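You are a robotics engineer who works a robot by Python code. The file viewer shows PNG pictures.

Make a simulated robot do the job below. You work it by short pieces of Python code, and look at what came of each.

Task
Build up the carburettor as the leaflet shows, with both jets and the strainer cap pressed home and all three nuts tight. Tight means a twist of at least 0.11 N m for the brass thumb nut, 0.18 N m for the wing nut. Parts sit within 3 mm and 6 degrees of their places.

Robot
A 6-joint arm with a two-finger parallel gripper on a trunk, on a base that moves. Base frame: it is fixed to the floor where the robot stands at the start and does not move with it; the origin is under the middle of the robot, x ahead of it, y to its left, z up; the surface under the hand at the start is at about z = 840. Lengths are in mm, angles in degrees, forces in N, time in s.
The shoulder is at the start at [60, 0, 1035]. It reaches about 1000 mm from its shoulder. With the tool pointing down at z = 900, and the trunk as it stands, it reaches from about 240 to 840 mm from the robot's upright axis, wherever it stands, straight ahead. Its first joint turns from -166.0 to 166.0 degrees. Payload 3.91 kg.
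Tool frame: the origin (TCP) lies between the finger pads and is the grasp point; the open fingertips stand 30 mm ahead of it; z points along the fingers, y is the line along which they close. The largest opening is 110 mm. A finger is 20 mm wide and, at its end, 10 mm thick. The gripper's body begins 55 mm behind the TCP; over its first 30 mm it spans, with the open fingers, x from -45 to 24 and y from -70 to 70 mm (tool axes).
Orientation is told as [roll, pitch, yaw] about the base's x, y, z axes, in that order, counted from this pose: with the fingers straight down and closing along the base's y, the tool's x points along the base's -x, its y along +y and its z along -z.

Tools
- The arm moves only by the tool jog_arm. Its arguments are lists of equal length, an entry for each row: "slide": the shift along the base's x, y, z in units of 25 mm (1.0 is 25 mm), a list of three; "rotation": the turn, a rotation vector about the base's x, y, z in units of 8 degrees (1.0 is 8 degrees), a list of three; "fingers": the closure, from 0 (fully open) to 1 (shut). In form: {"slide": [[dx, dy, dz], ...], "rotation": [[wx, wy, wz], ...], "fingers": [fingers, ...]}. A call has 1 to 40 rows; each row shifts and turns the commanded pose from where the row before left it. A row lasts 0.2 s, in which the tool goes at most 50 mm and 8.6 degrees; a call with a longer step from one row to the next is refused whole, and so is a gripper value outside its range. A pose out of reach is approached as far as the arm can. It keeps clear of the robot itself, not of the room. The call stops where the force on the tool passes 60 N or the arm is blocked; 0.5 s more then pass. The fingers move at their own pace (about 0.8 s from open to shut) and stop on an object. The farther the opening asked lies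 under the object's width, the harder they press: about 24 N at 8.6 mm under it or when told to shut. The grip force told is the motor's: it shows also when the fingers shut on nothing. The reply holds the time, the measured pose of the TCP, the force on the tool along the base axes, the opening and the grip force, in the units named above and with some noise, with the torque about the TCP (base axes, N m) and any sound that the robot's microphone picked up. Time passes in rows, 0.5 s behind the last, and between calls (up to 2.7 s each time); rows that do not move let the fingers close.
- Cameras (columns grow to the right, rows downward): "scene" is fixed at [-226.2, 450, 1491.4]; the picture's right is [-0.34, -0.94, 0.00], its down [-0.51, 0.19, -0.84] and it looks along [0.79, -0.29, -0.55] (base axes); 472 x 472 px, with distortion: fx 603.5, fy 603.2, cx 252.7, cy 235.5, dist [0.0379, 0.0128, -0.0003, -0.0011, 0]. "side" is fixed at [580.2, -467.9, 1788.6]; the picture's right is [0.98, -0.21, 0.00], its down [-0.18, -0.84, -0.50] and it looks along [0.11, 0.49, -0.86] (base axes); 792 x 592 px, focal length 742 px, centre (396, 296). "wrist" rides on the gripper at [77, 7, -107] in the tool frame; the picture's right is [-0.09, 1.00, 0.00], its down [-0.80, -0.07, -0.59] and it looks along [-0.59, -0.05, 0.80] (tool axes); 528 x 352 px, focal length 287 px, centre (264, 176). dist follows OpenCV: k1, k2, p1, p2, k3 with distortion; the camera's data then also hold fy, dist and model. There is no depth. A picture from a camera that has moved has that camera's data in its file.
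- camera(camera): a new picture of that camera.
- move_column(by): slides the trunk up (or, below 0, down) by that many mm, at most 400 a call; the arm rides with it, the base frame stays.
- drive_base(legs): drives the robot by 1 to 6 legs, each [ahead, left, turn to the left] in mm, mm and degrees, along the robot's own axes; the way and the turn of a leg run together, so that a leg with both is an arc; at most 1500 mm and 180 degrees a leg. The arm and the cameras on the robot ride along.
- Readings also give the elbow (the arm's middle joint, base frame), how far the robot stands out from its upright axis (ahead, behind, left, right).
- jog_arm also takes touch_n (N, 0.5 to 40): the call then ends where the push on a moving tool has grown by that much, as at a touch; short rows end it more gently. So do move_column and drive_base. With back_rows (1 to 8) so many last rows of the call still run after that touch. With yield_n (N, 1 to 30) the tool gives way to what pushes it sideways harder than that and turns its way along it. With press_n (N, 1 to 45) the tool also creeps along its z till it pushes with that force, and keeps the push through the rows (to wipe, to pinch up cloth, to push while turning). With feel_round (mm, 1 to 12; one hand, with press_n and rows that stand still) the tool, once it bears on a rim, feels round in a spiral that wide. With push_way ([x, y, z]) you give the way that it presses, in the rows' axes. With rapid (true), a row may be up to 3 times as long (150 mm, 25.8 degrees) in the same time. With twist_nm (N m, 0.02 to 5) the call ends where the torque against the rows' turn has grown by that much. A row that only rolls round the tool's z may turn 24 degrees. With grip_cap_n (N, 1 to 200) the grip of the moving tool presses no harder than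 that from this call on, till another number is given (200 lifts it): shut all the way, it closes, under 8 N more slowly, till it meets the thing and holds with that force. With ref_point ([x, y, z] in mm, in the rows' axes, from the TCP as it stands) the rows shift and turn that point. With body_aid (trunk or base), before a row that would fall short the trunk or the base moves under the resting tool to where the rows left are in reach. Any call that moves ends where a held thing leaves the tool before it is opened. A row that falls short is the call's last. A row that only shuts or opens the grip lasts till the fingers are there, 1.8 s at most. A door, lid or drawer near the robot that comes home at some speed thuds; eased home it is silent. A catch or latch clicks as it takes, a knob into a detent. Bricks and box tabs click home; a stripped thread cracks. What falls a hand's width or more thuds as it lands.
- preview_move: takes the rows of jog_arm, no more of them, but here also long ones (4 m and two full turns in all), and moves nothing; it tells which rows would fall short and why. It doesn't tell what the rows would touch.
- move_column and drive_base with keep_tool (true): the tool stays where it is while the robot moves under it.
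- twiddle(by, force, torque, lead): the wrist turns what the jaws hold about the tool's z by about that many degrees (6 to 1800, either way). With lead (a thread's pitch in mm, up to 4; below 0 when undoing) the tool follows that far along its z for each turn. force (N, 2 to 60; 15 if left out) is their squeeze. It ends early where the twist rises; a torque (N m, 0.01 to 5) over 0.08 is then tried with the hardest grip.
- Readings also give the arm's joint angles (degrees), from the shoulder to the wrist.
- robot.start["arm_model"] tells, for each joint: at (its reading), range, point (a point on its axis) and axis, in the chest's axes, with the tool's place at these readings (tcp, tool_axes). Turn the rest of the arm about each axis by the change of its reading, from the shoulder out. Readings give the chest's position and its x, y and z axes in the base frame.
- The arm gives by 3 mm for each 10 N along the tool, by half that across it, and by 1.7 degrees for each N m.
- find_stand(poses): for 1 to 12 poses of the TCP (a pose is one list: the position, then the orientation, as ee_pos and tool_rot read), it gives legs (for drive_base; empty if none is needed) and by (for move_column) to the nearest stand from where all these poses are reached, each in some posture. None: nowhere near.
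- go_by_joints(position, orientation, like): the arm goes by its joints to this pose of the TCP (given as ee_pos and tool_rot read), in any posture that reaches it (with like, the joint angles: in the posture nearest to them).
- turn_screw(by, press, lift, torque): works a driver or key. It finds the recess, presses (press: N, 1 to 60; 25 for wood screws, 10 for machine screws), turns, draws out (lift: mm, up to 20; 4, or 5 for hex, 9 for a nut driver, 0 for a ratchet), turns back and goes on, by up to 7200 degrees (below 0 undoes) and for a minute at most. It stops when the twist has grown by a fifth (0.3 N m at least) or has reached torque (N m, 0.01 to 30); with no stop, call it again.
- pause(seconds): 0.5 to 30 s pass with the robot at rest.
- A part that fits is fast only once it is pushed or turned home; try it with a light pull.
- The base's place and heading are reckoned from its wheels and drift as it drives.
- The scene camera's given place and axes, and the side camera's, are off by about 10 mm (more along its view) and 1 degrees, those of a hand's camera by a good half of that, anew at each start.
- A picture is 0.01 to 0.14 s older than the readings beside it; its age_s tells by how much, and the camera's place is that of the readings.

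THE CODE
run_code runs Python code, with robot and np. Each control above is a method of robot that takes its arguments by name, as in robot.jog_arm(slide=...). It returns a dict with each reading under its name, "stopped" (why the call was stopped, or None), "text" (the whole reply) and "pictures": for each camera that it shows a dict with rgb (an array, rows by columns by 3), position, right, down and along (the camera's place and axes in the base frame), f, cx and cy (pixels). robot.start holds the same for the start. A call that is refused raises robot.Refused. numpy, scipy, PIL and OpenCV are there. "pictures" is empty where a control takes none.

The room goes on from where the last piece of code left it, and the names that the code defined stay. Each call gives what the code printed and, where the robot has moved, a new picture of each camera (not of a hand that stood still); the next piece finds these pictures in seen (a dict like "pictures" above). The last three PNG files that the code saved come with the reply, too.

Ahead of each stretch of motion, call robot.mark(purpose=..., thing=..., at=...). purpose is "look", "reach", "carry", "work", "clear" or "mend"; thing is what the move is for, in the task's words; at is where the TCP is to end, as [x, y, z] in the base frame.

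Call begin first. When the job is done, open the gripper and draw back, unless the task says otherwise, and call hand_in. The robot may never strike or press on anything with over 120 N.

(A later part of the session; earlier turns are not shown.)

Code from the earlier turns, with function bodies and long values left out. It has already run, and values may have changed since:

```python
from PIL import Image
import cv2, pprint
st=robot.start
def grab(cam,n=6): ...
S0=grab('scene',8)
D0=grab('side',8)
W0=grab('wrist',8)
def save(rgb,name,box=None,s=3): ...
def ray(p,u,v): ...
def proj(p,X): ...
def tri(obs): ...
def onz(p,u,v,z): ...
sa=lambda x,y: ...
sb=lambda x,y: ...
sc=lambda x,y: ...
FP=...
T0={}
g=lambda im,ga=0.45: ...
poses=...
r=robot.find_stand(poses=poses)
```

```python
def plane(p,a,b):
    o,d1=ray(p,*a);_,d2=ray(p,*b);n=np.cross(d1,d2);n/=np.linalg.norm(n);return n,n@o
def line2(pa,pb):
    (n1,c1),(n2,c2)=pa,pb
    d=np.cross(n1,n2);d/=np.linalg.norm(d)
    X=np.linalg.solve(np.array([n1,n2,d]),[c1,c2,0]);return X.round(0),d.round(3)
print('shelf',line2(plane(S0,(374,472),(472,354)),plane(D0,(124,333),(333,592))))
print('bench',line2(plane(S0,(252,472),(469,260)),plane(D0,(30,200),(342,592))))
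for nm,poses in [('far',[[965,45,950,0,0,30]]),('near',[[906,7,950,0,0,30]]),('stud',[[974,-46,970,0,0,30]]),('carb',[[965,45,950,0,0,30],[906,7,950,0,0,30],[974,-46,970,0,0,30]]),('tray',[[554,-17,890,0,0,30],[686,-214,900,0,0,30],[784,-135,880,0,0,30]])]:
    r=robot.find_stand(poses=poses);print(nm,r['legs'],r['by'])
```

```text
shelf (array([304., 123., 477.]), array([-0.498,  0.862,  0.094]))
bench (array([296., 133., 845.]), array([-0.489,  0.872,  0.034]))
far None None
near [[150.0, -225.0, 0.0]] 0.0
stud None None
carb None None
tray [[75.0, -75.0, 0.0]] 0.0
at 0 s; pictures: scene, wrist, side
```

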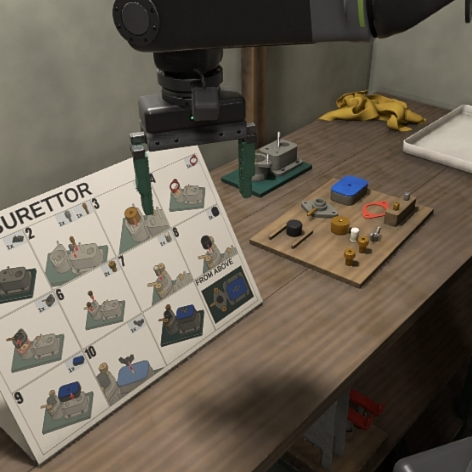

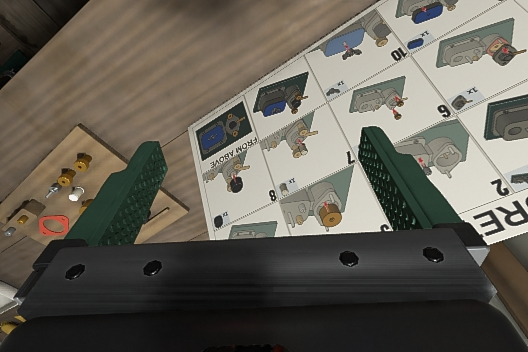

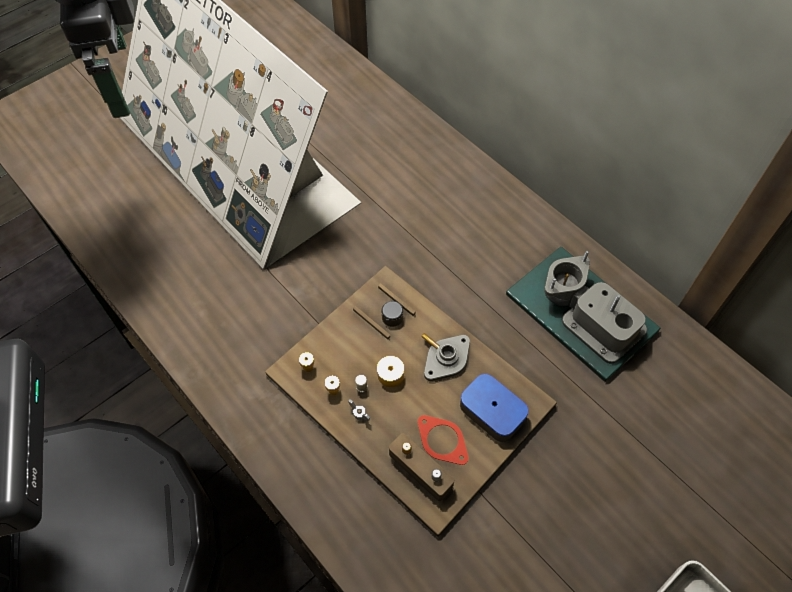

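```python
for z in (200,250,300,350,400):
    print(z,[onz(D0,x/3,200+y/3,z).round(0)[:2].tolist() for x,y in [(275,660),(425,680),(540,760),(600,885),(603,1030)]])
print('floor',[onz(D0,x/3,200+y/3,60).round(0)[:2].tolist() for x,y in [(630,890),(660,980),(665,1080)]])
n=np.array([.872,.49,0]);t=np.array([.49,-.872,0])
for z in (150,200,250,300,350,400,450,500):
    a=[onz(D0,*uv,z) for uv in [(124,333),(333,592)]]; b=[onz(S0,*uv,z) for uv in [(374,472),(472,354)]]
    print(z,[(round(x@n),round(x@t)) for x in a],[(round(x@n),round(x@t)) for x in b])
print('leg foot',onz(D0,132,347,0)@np.array([n,t]).T, 'scene leg', onz(S0,240+1100/5,260+790/5,0)@np.array([n,t]).T)
for X in ([780,0,950],[820,0,950],[835,0,950],[850,0,950]):
    d=(np.array(X)-np.array(st['ee_pos']))/25
    r=robot.preview_move(slide=[d.tolist()],rotation=[[0,0,0]],fingers=[0]);print(X,r['text'])
```

```text
200 [[37.0, 268.0], [146.0, 227.0], [226.0, 147.0], [262.0, 45.0], [255.0, -57.0]]
250 [[54.0, 244.0], [160.0, 206.0], [237.0, 128.0], [272.0, 29.0], [266.0, -69.0]]
300 [[71.0, 221.0], [174.0, 184.0], [249.0, 108.0], [282.0, 13.0], [276.0, -82.0]]
350 [[88.0, 198.0], [187.0, 162.0], [260.0, 89.0], [292.0, -4.0], [286.0, -95.0]]
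400 [[105.0, 175.0], [201.0, 140.0], [271.0, 69.0], [302.0, -20.0], [296.0, -108.0]]
floor [[256.0, 81.0], [272.0, 8.0], [269.0, -66.0]]
150 [(336, -393), (342, 422)] [(420, 427), (410, 992)]
200 [(334, -359), (340, 430)] [(405, 392), (395, 936)]
250 [(332, -326), (338, 438)] [(390, 358), (381, 880)]
300 [(330, -293), (336, 447)] [(375, 323), (366, 824)]
350 [(329, -260), (334, 455)] [(360, 288), (352, 769)]
400 [(327, -227), (332, 463)] [(346, 254), (338, 713)]
450 [(325, -194), (330, 471)] [(331, 219), (323, 657)]
500 [(323, -161), (328, 480)] [(316, 184), (309, 602)]
leg foot [ 335.06874598 -440.73199869] scene leg [364.11805573 869.3734298 ]
[780, 0, 950] every row is in reach
[820, 0, 950] every row is in reach
[835, 0, 950] every row is in reach
[850, 0, 950] would fall short: row 1 (row 1: joint 3 at its end (1 is at the shoulder); short by 10.0 mm and 0.0 degrees; no clear posture reaches the last pose from here; it does with the base 100.0 mm ahead and 0.0 to the left; it does with the tool turned by [21.0, -21.0, 0.0] degrees about the base axes; with body_aid the robot looks for a place from which the rows are in reach)
at 0 s; pictures: scene, wrist, side
```

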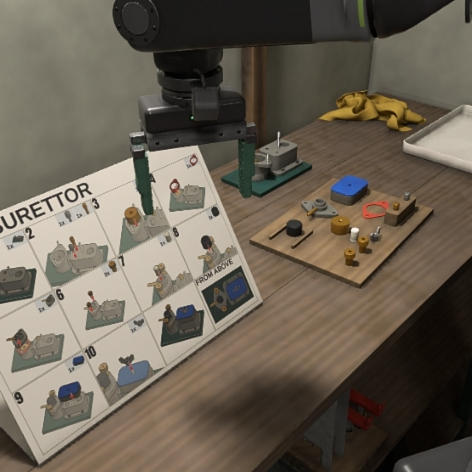

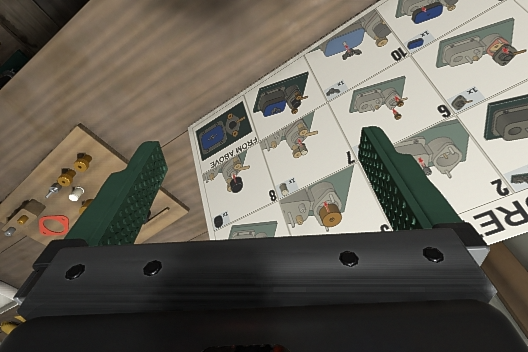

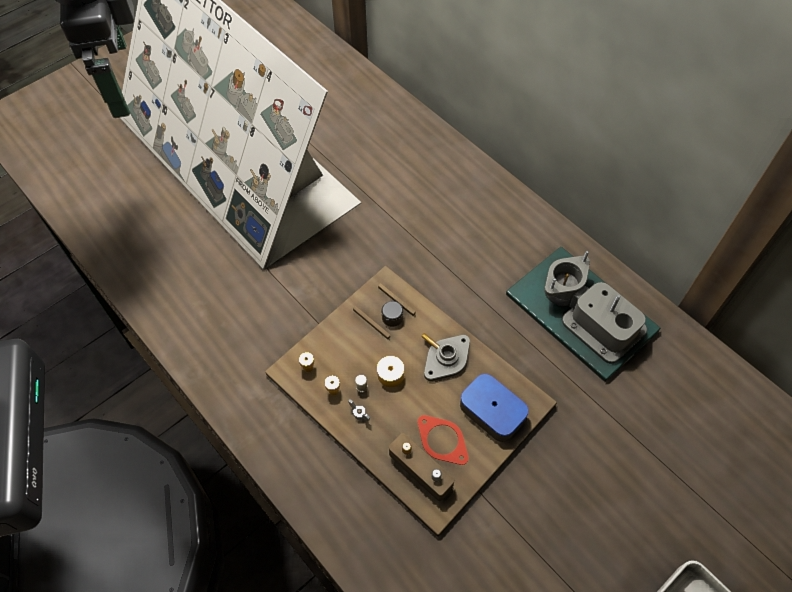

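```python
im=S0['rgb'].astype(float)
save(np.clip(255*(im/90.)**0.6,0,255).astype(np.uint8),'a.png',(360,300,472,472),7)
# rectified leaflet: bottom-right, bottom-left corners; lean from the top-right corner
BR=np.array([512.2,164.7,840.]);BL=onz(S0,39,465,840);print(BL)
TR,e=tri([(S0,197.5,145.5),(D0,327,91)]);print(TR,e)
def rect(p,O,ex,ey,W,H,s):
    xs,ys=np.meshgrid(np.arange(0,W,1/s),np.arange(0,H,1/s))
    X=O+xs[...,None]*ex+ys[...,None]*ey
    uv=proj(p,X.reshape(-1,3)).reshape(xs.shape+(2,)).astype(np.float32)-0.5
    return cv2.remap(p['rgb'],uv[...,0],uv[...,1],cv2.INTER_LANCZOS4)
ex=(BR-BL);Wd=np.linalg.norm(ex);ex/=Wd;up=TR-BR;up-=ex*(up@ex);Hh=np.linalg.norm(up);up/=Hh
print(Wd,Hh)
Image.fromarray(rect(S0,BL+up*Hh,ex,-up,Wd,Hh,3.5)).save('b.png')
Image.fromarray(rect(W0,BL+up*Hh,ex,-up,Wd,Hh,3.5)).save('c.png')
```

```text
[314.30475998 536.00975287 840.        ]
[ 640.0471631   237.0535586  1092.61168475] [np.float64(9.086604430263185), np.float64(9.086604430263186)]
420.75344157731286 292.1964387603589
at 0 s; pictures: a.png, b.png, c.png
```

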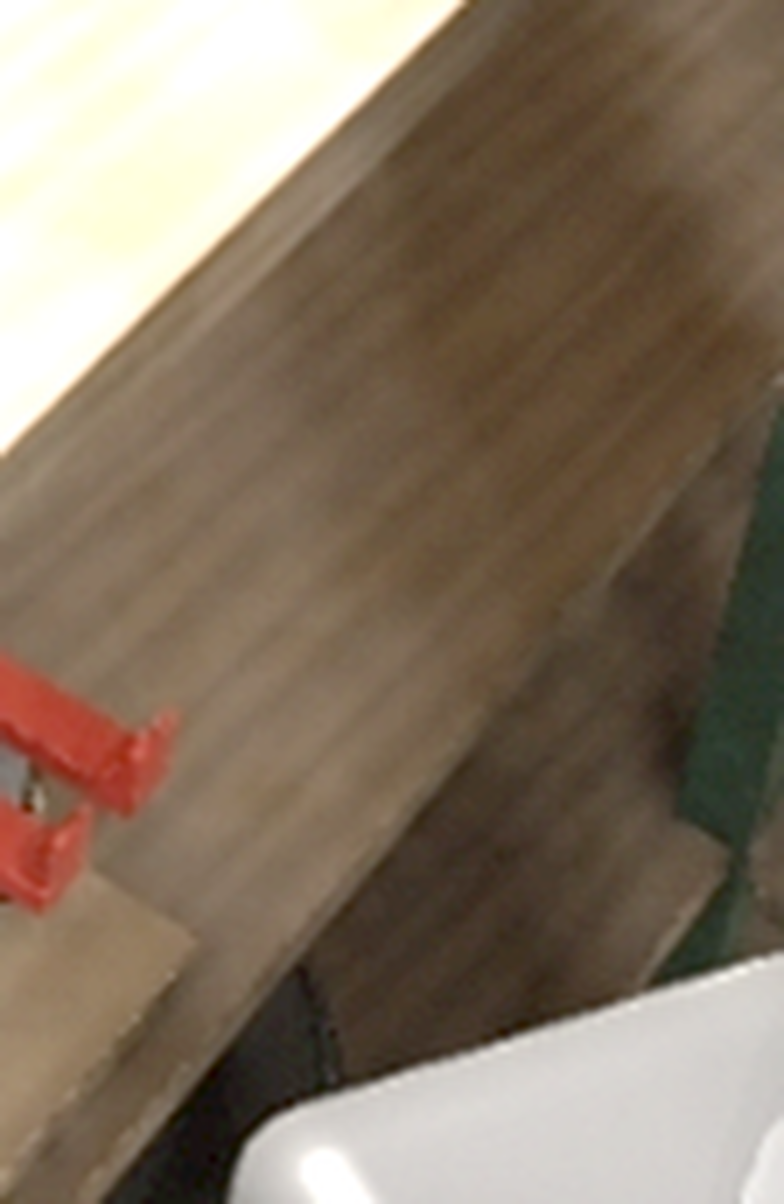

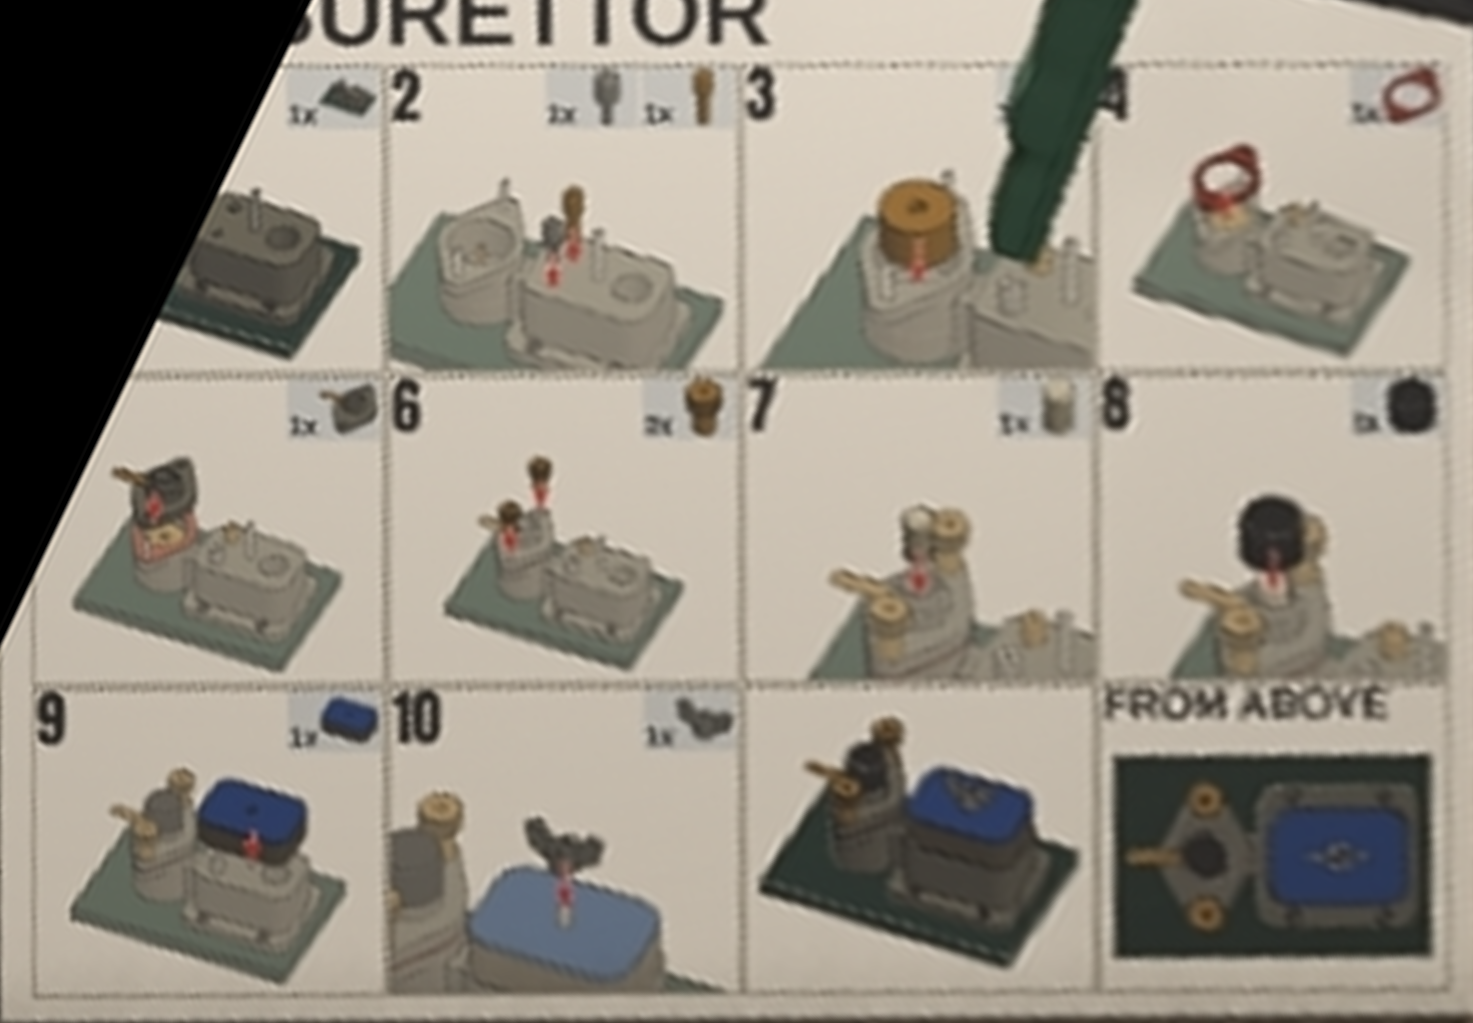

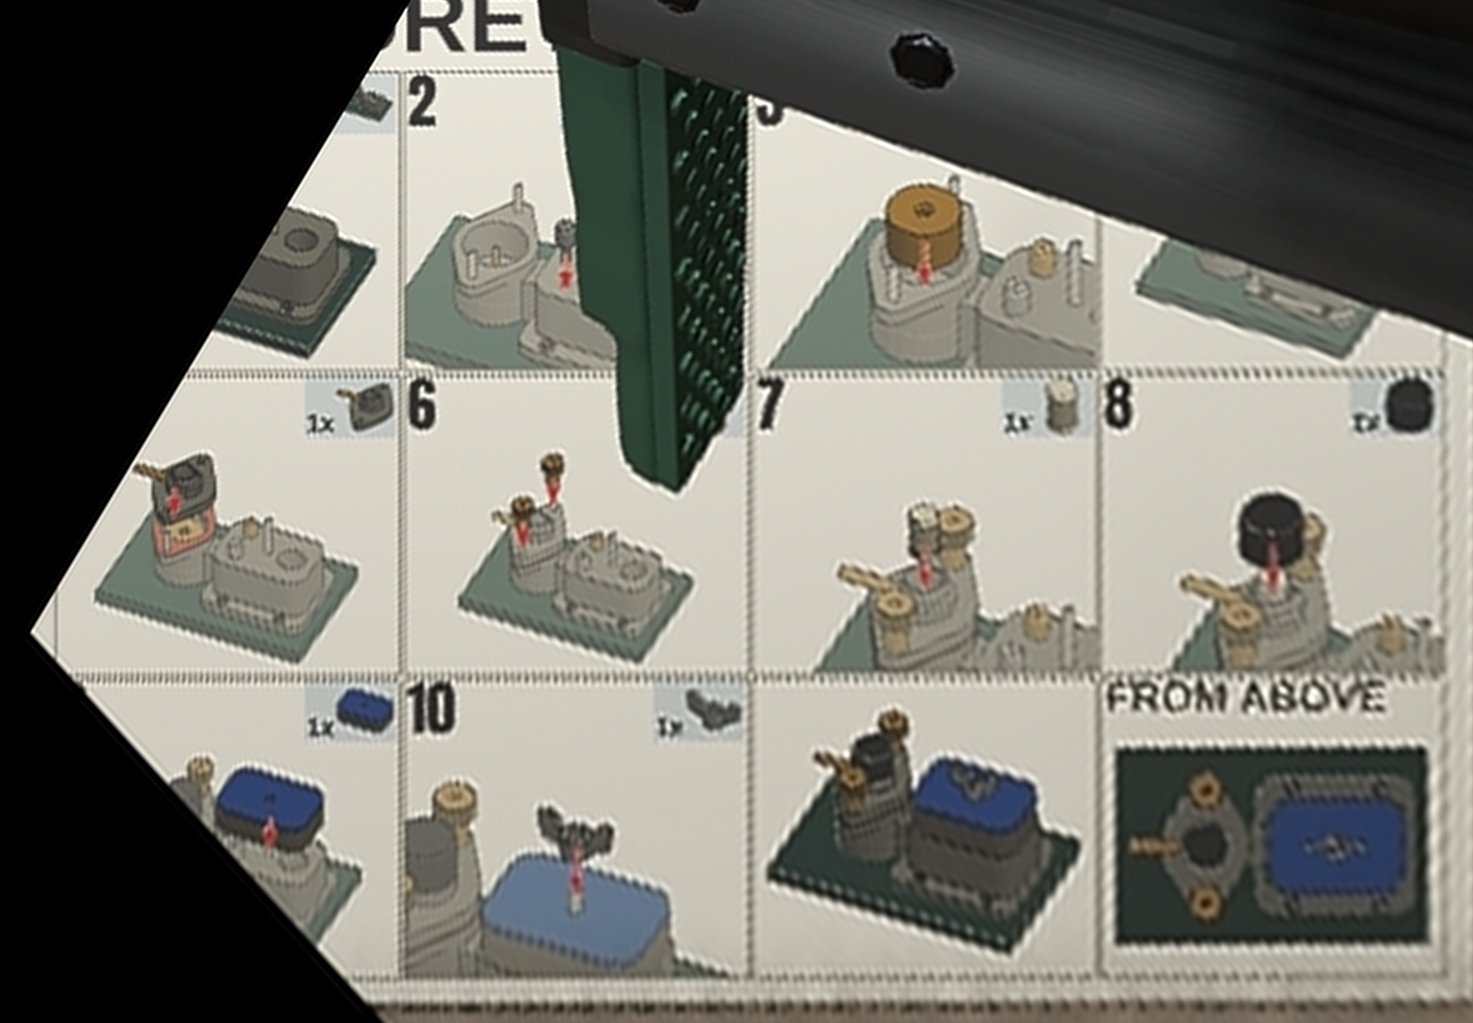

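```python
im=D0['rgb'].astype(float)
save(np.clip(255*(im/70.)**0.6,0,255).astype(np.uint8),'a.png',(130,400,350,592),6)
save(np.clip(255*(im/70.)**0.6,0,255).astype(np.uint8),'b.png',(30,200,190,380),6)
for z in (80,100,130,150,200):
    a=[onz(D0,*uv,z) for uv in [(124,333),(333,592)]]; b=[onz(S0,*uv,z) for uv in [(465,422.9),(452,440)]]
    print(z,[(round(x@n),round(x@t)) for x in a],[(round(x@n),round(x@t)) for x in b])
for X in ([880,-100,950],[900,-100,950],[940,-150,950],[950,-200,950],[1000,-250,950],[1000,-300,950],[1050,-380,950]):
    r=robot.find_stand(poses=[X+[0,0,30]]);L=r['legs'];print(X,round(np.array(X)@n),L,r['by'], None if not L else np.array(L[0][:2])@n[:2])
```

```text
80 [(338, -439), (345, 410)] [(327, 789), (329, 708)]
100 [(338, -426), (344, 414)] [(323, 770), (325, 691)]
130 [(337, -406), (343, 419)] [(317, 743), (319, 665)]
150 [(336, -393), (342, 422)] [(312, 724), (314, 648)]
200 [(334, -359), (340, 430)] [(302, 679), (303, 605)]
[880, -100, 950] 718 [[225.0, -375.0, 0.0]] 0.0 12.449999999999992
[900, -100, 950] 736 [[225.0, -375.0, 0.0]] 0.0 12.449999999999992
[940, -150, 950] 746 [[225.0, -375.0, 0.0]] 0.0 12.449999999999992
[950, -200, 950] 730 [[225.0, -375.0, 0.0]] 0.0 12.449999999999992
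[1000, -250, 950] 750 [[225.0, -375.0, 0.0]] 0.0 12.449999999999992
[1000, -300, 950] 725 [[225.0, -375.0, 0.0]] 0.0 12.449999999999992
[1050, -380, 950] 729 None None None
at 0 s; pictures: scene, wrist, side, a.png, b.png
```

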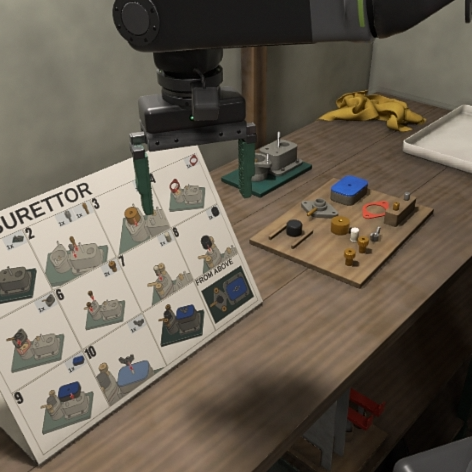

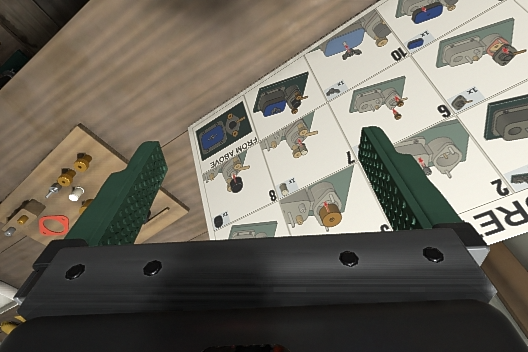

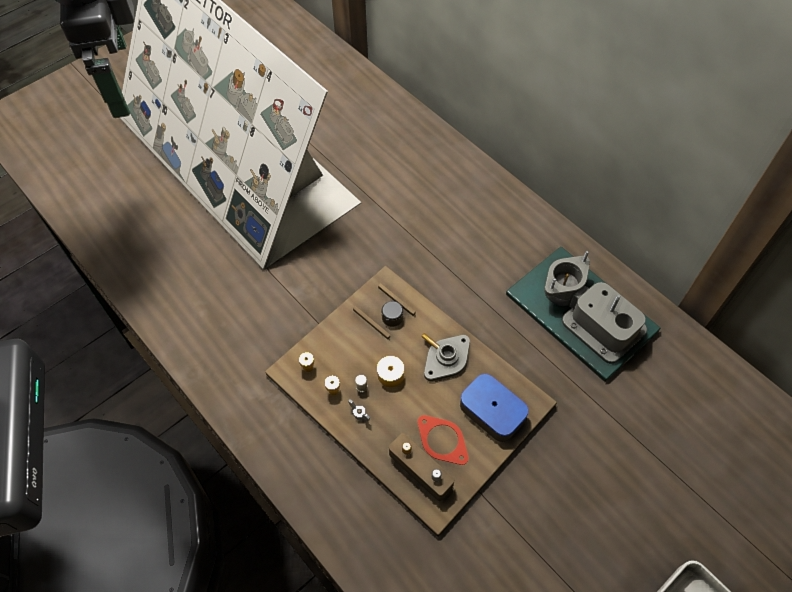

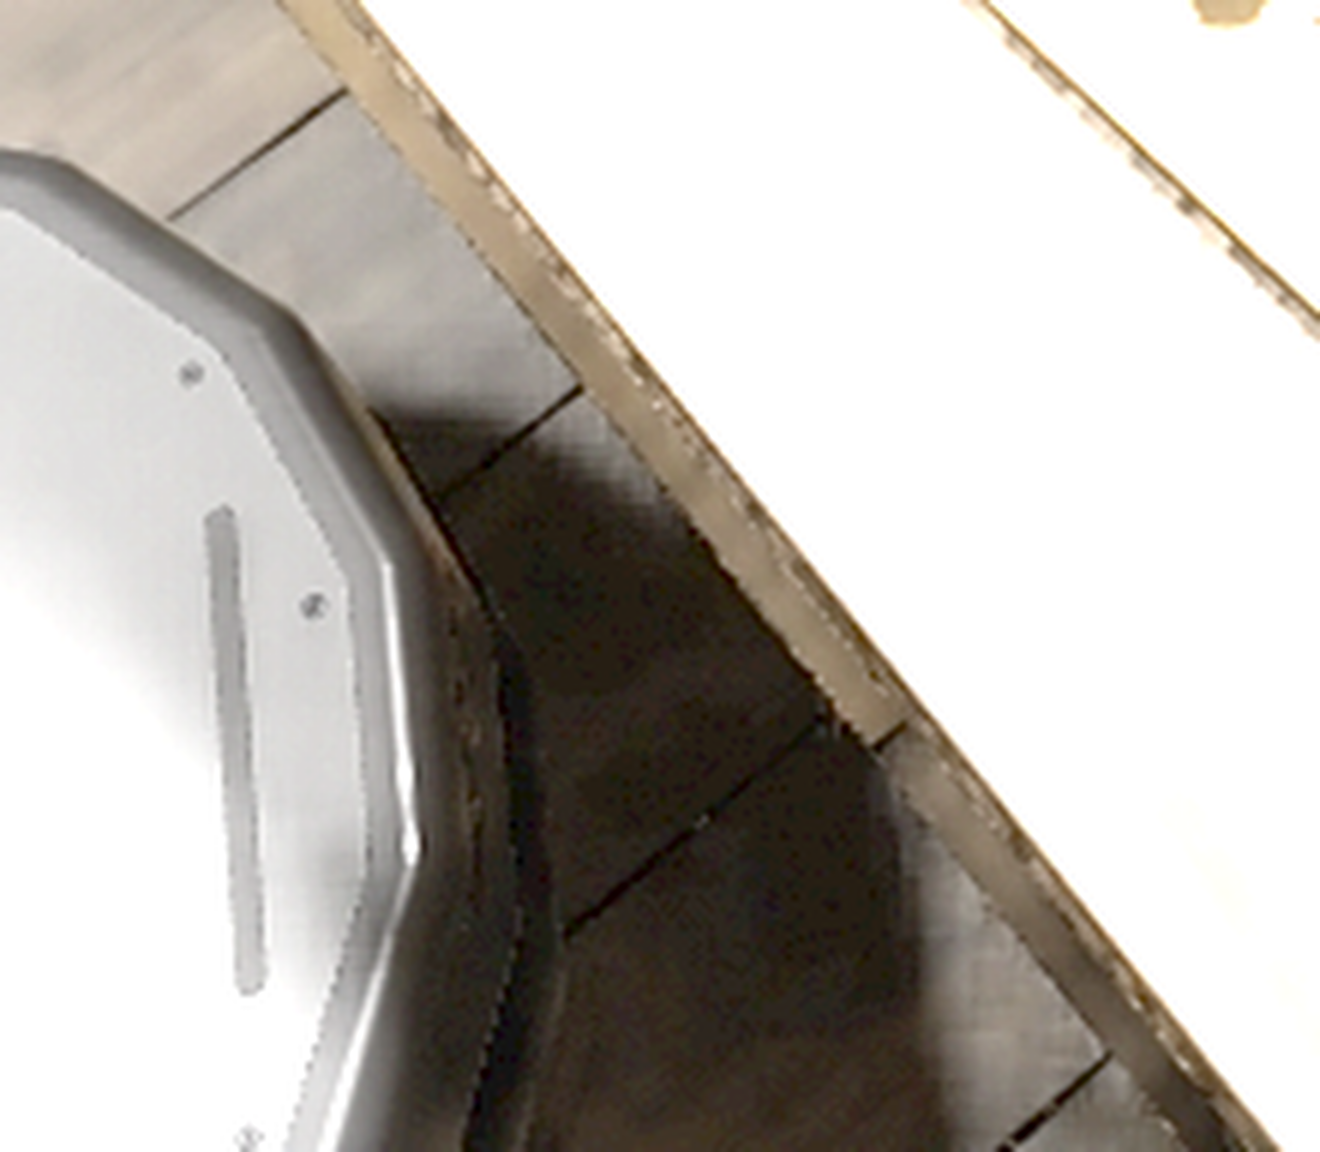

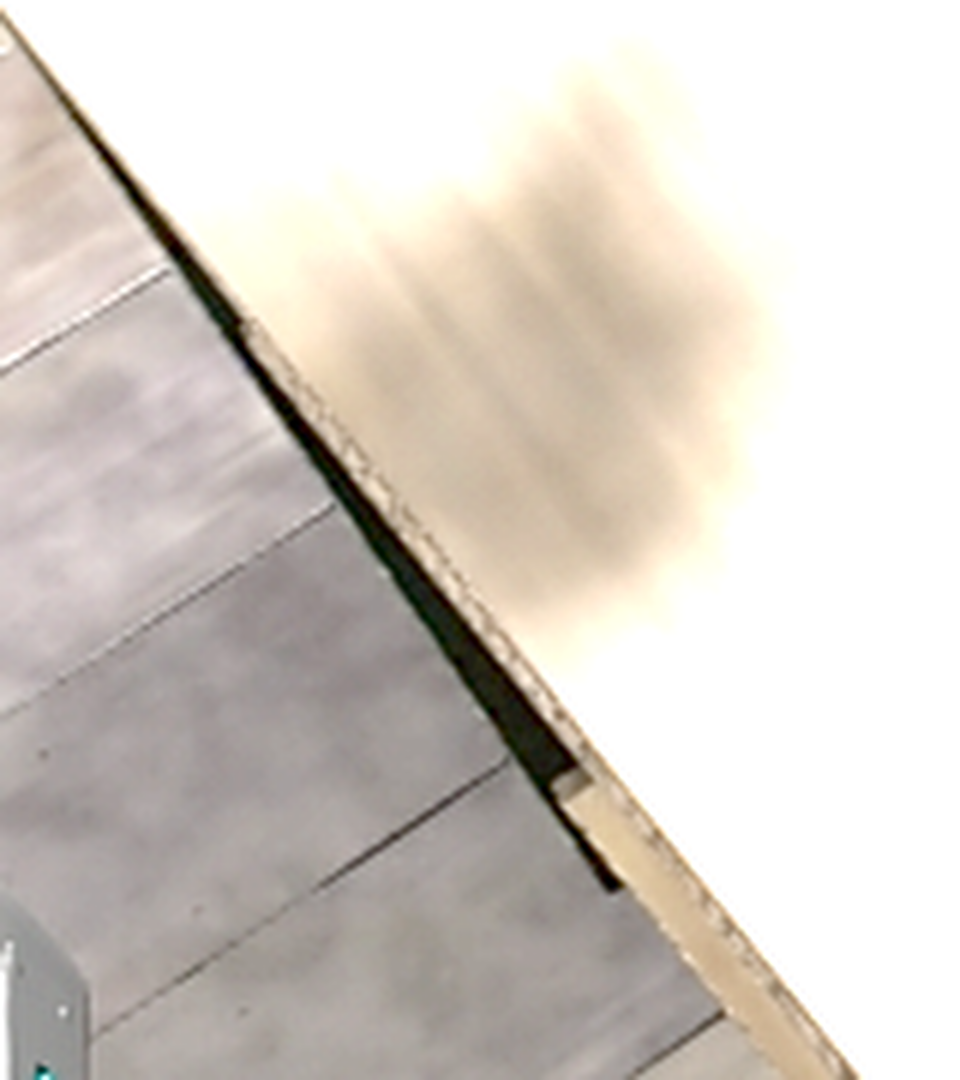

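```python
def show(r):
    print({k:r.get(k) for k in ('stopped','clock','ee_pos','tool_rot','contact_force','torque','finger_gap','finger_force')})
    extra=[l for l in r['text'].split('\n') if not l.split(':')[0] in ('clock','ee_pos','tool_rot','contact_force','torque','finger_gap','finger_force','elbow','stands out','chest axes','chest position','trunk travel left (down, up)','robot x, y, heading')]
    print('   ',' | '.join(extra))
robot.mark(purpose='reach',thing='jets (stand in front of the carburettor)',at=[436,71,1240])
r=robot.drive_base(legs=[[135,-435,29.3]]);print(r['text'])
r=robot.move_column(by=88);print(r['text'])
last=r
```

```text
clock: 2.8
ee_pos: [441.6, 69.9, 1153.0]
tool_rot: [-0.1, -0.1, 29.0]
contact_force: [0.7, 0.4, -0.7]
torque: [0.0, 0.01, 0.01]
finger_gap: 109.6
finger_force: 0.1
joint angles: [-49.9, 19.1, 0.0, 78.8, 0.0, 82.1, 49.9]
elbow: [309.6, -264.1, 1454.9]
trunk travel left (down, up): [-450.0, 90.0]
robot x, y, heading: [239.1, -383.9, 28.9]
stands out: [446.0, 280.0, 390.0, 280.0]
chest position: [241.1, -382.0, 1036.1]
chest axes: [[0.8751, 0.484, -0.0002], [-0.484, 0.8751, -0.0013], [-0.0004, 0.0012, 1.0]]
clock: 4.5
ee_pos: [442.9, 69.3, 1240.7]
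tool_rot: [-0.1, 0.0, 28.9]
contact_force: [-0.2, 0.2, 0.5]
torque: [-0.03, 0.03, 0.0]
finger_gap: 109.6
finger_force: 0.0
joint angles: [-49.8, 19.2, 0.0, 78.8, 0.0, 82.1, 49.8]
elbow: [311.8, -261.3, 1546.4]
trunk travel left (down, up): [-538.0, 2.0]
robot x, y, heading: [239.2, -383.9, 28.9]
stands out: [447.0, 280.0, 390.0, 280.0]
chest position: [239.6, -382.5, 1123.2]
chest axes: [[0.8752, 0.4839, -0.0004], [-0.4839, 0.8752, -0.0009], [-0.0001, 0.001, 1.0]]
at 4 s; pictures: scene, wrist, side
```

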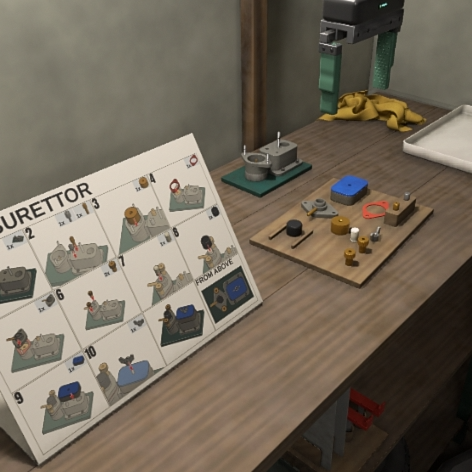

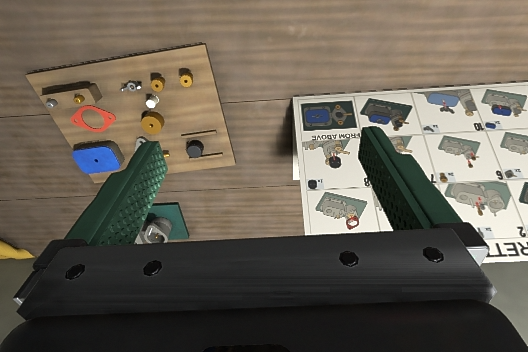

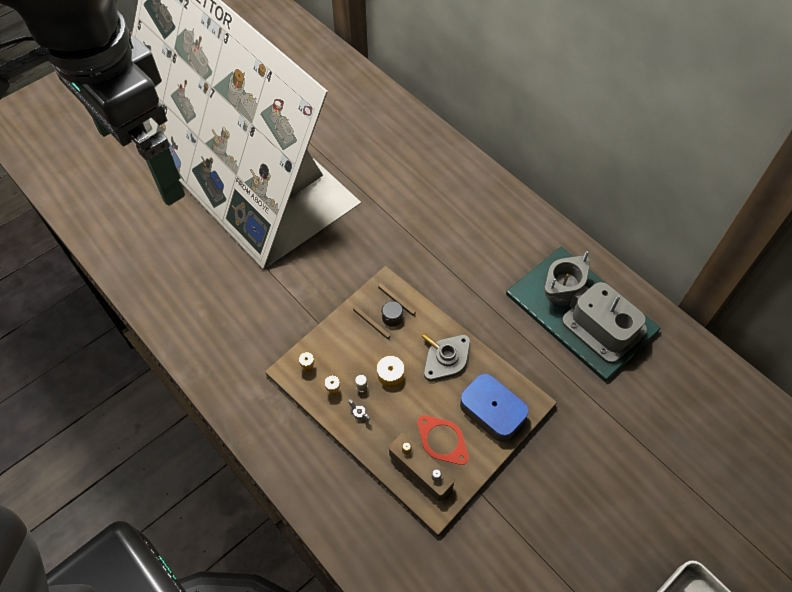

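```python
S1=grab('scene',8); D1=grab('side',8); W1=grab('wrist',8)
im=D1['rgb'].astype(float)
save(np.clip(255*(im/70.)**0.6,0,255).astype(np.uint8),'a.png',(170,500,370,592),7)
save(W1['rgb'],'b.png',(15,30,245,255),6)
save(S1['rgb'],'c.png',(215,120,445,300),6)
for X in ([965,40,950],[975,46,950],[985,52,950],[965,40,1000]):
    d=(np.array(X)-np.array(last['ee_pos']))/25
    r=robot.preview_move(slide=[d.tolist()],rotation=[[0,0,0]],fingers=[0]);print(X,r['text'])
```

```text
[965, 40, 950] every row is in reach
[975, 46, 950] every row is in reach
[985, 52, 950] would fall short: row 1 (row 1: joint 3 at its end (1 is at the shoulder); short by 13.0 mm and 0.0 degrees; no clear posture reaches the last pose from here; it does with the base 100.0 mm ahead and 0.0 to the left; it does with the tool turned by [29.0, -8.0, 0.0] degrees about the base axes; with body_aid the robot looks for a place from which the rows are in reach)
[965, 40, 1000] every row is in reach
at 4 s; pictures: scene, wrist, side, a.png, b.png, c.png
```

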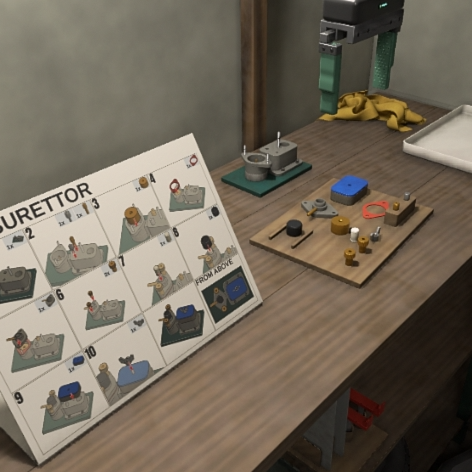

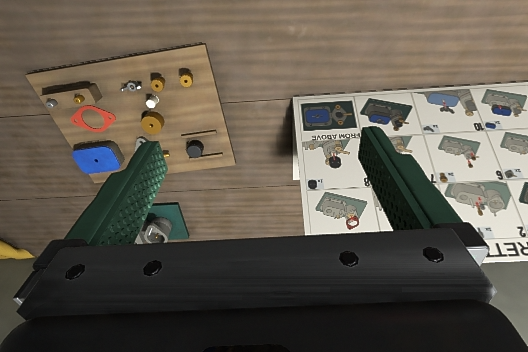

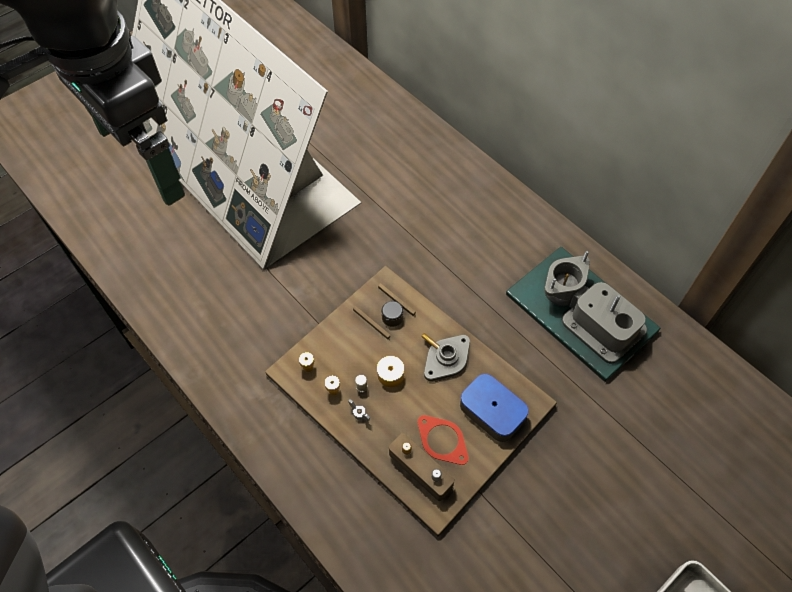

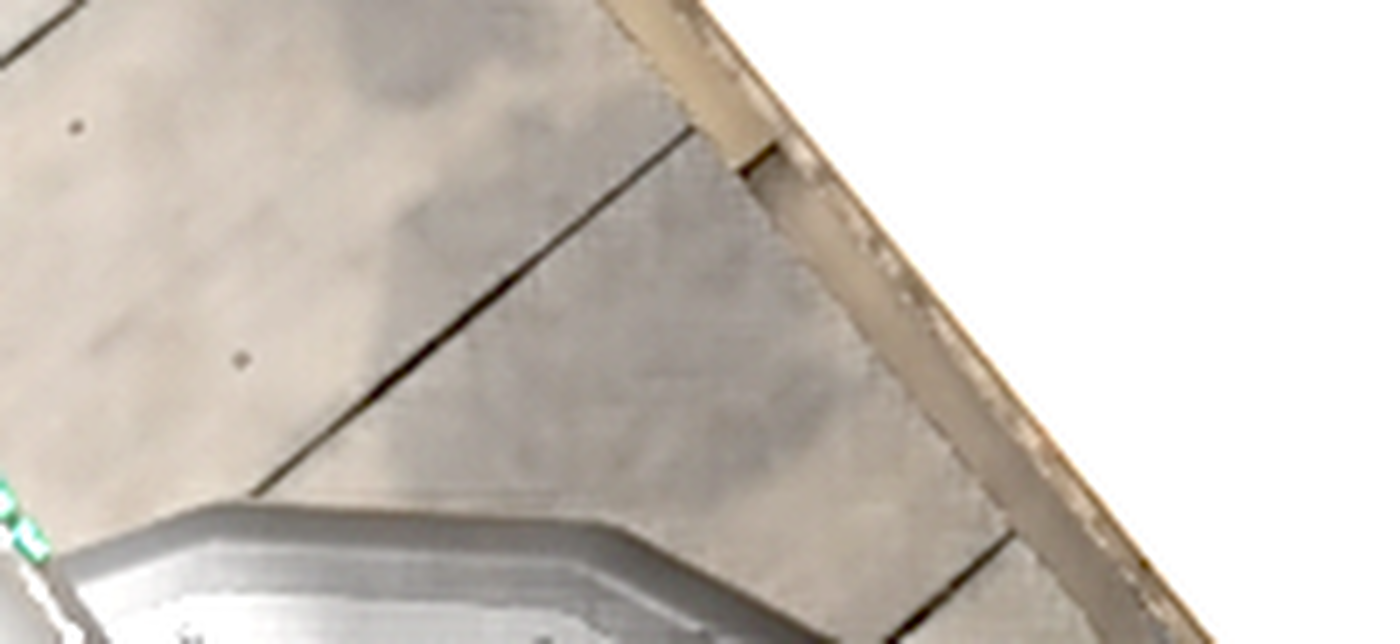

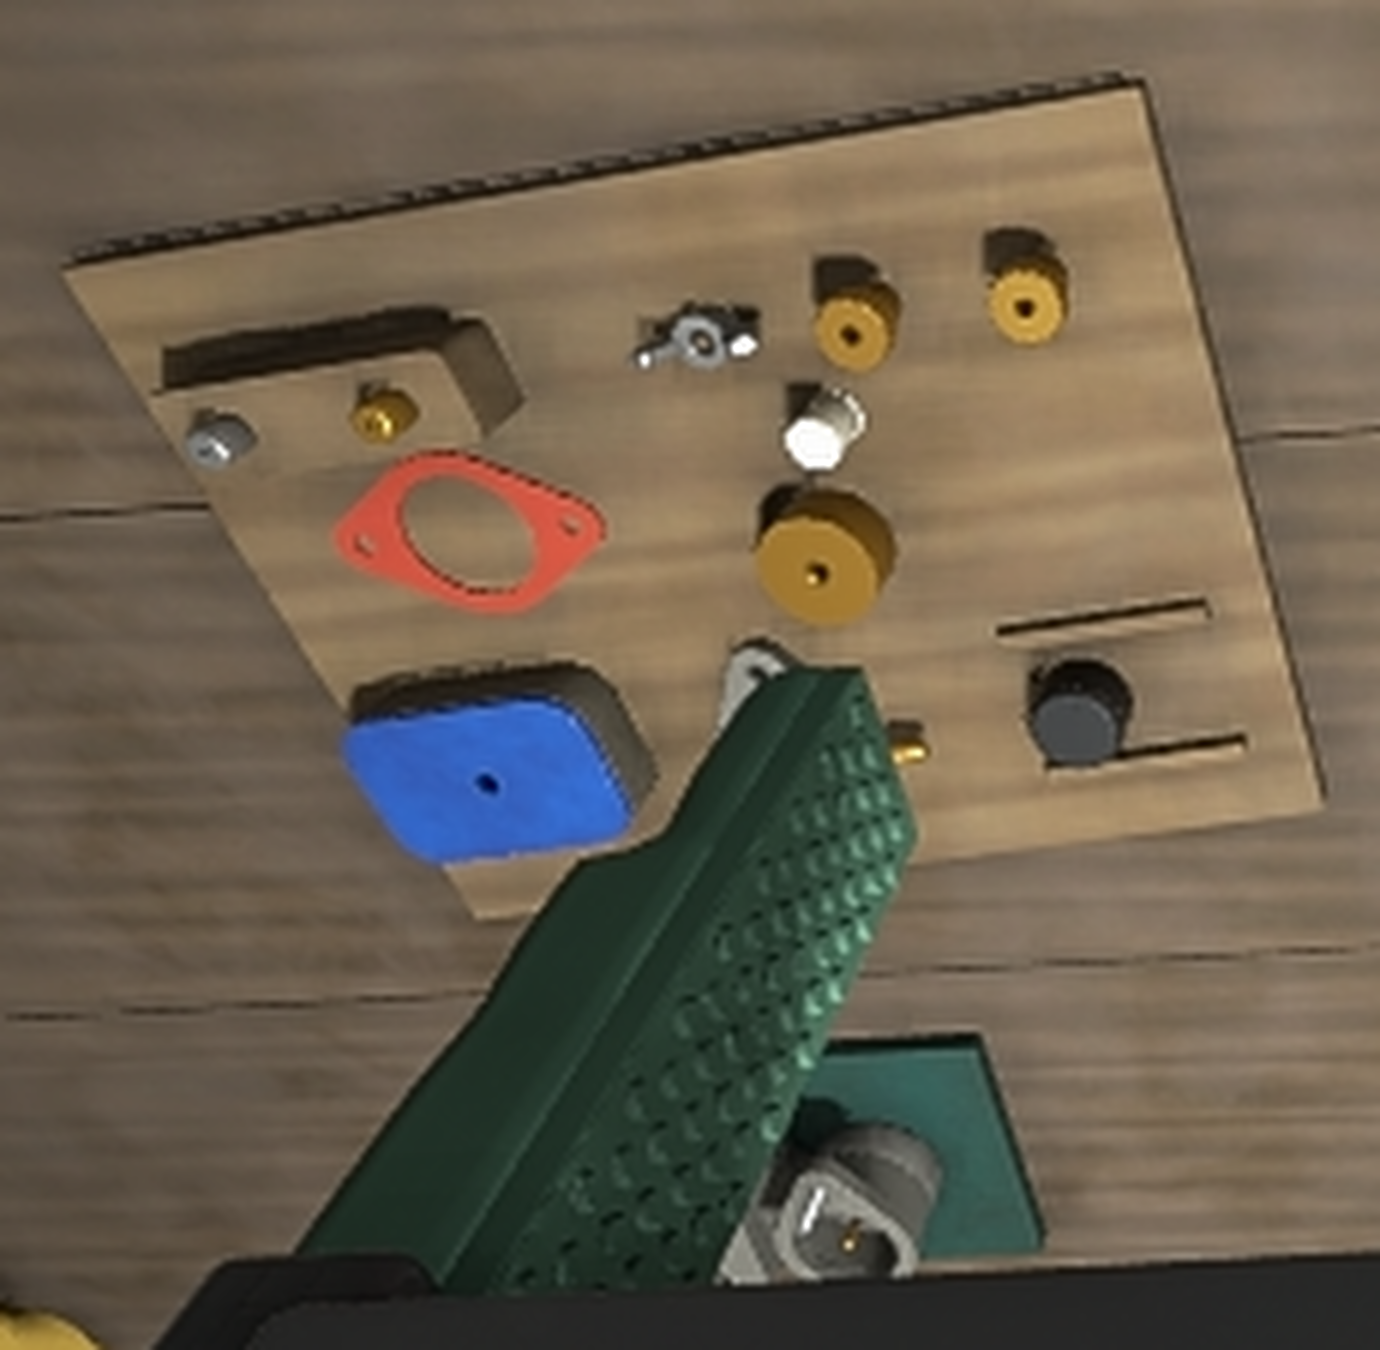

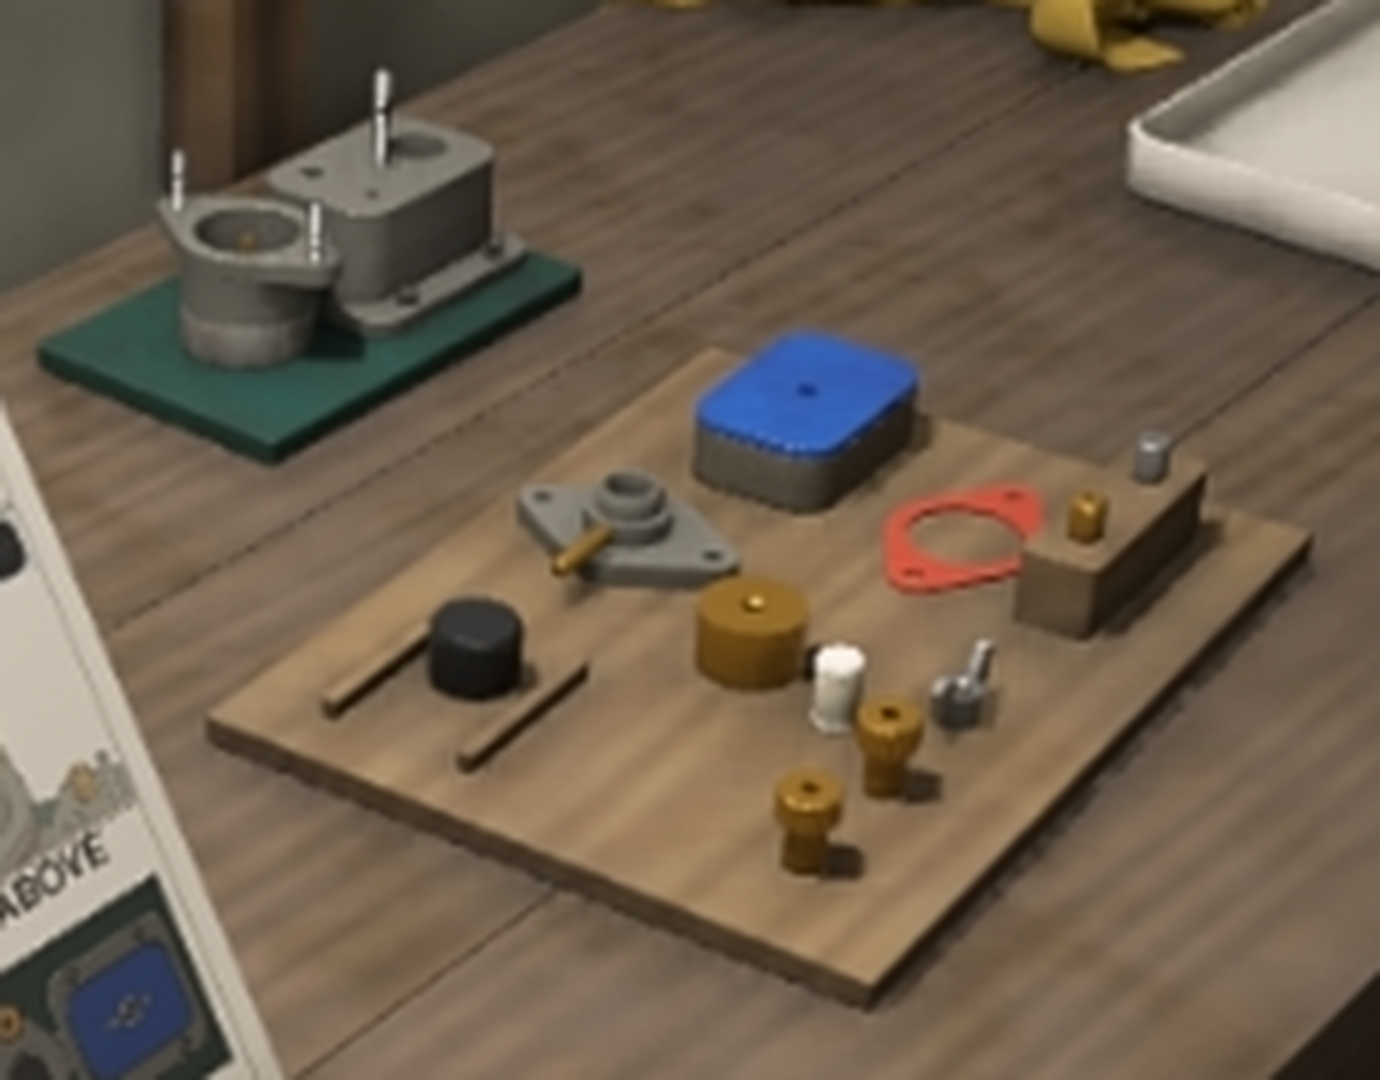

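```python
wb=lambda x,y:(15+x/6,30+y/6)
FW1={'tray_c1':wb(1324,806),'tray_c2':wb(1143,90),'tray_c3':wb(63,269),'tray_c4':wb(476,919),'nutA':wb(1025,308),'nutB':wb(851,335),'strainer':wb(812,445),'float':wb(817,574),'cap':wb(1074,730),
'filter':wb(486,783),'gask1':wb(570,524),'gask2':wb(364,544),'jetB':wb(375,424),'jetS':wb(208,450),'pl1':wb(984,1048),'lidh2':wb(757,676)}
for k,uv in FW1.items():
    X=onz(W1,*uv,T0[k][2]);print(k,X.round(1),(X-T0[k]).round(1))
save(W0['rgb'],'a.png',(0,110,200,260),7)
# base vertices
for z in (200,250,300):
    print(z,[onz(D1,170+x/7,500+y/7,z).round(0)[:2].tolist() for x,y in [(215,505),(612,525)]],[onz(D0,x/3,200+y/3,z).round(0)[:2].tolist() for x,y in [(275,657),(425,678),(548,760)]])
save(D1['rgb'],'b.png',(60,60,220,220),7)
save(S1['rgb'],'c.png',(300,0,420,125),8)
```

```text
tray_c1 [707.  119.2 847. ] [14.  -4.7  0. ]
tray_c2 [508.2  -7.4 846.2] [13.1  4.1  0. ]
tray_c3 [ 679.8 -276.9  846.7] [5.8 0.1 0. ]
tray_c4 [ 879.9 -148.2  848.3] [ 8.2 -5.2 -0. ]
nutA [566.4 -17.9 876.4] [12.8 -0.4  0. ]
nutB [593.  -59.8 876.8] [11.2 -0.2  0. ]
strainer [631.3 -64.3 873.5] [11.  -1.3  0. ]
float [673.2 -55.6 871.7] [10.7 -1.6  0. ]
cap [695.8  30.9 871.2] [11.3 -3.5  0. ]
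filter [ 792.2 -140.2  874.3] [ 7.8 -4.7 -0. ]
gask1 [ 700.4 -133.3  850.9] [ 8.7 -3.2  0. ]
gask2 [ 733.9 -191.8  850.8] [ 7. -2.  0.]
jetB [ 665.3 -172.6  889.9] [ 7.4 -0.2  0. ]
jetS [ 692.5 -215.   889.8] [ 6.4 -0.8  0. ]
pl1 [868.   38.  846.8] [ 9.9 -2.9  0. ]
lidh2 [727.2 -69.3 857.3] [11.2 -3.1  0. ]
200 [[250.0, -114.0], [362.0, -144.0]] [[37.0, 270.0], [146.0, 229.0], [232.0, 146.0]]
250 [[261.0, -125.0], [369.0, -154.0]] [[54.0, 247.0], [160.0, 207.0], [243.0, 126.0]]
300 [[271.0, -136.0], [376.0, -164.0]] [[71.0, 224.0], [174.0, 185.0], [254.0, 107.0]]
at 4 s; pictures: a.png, b.png, c.png
```

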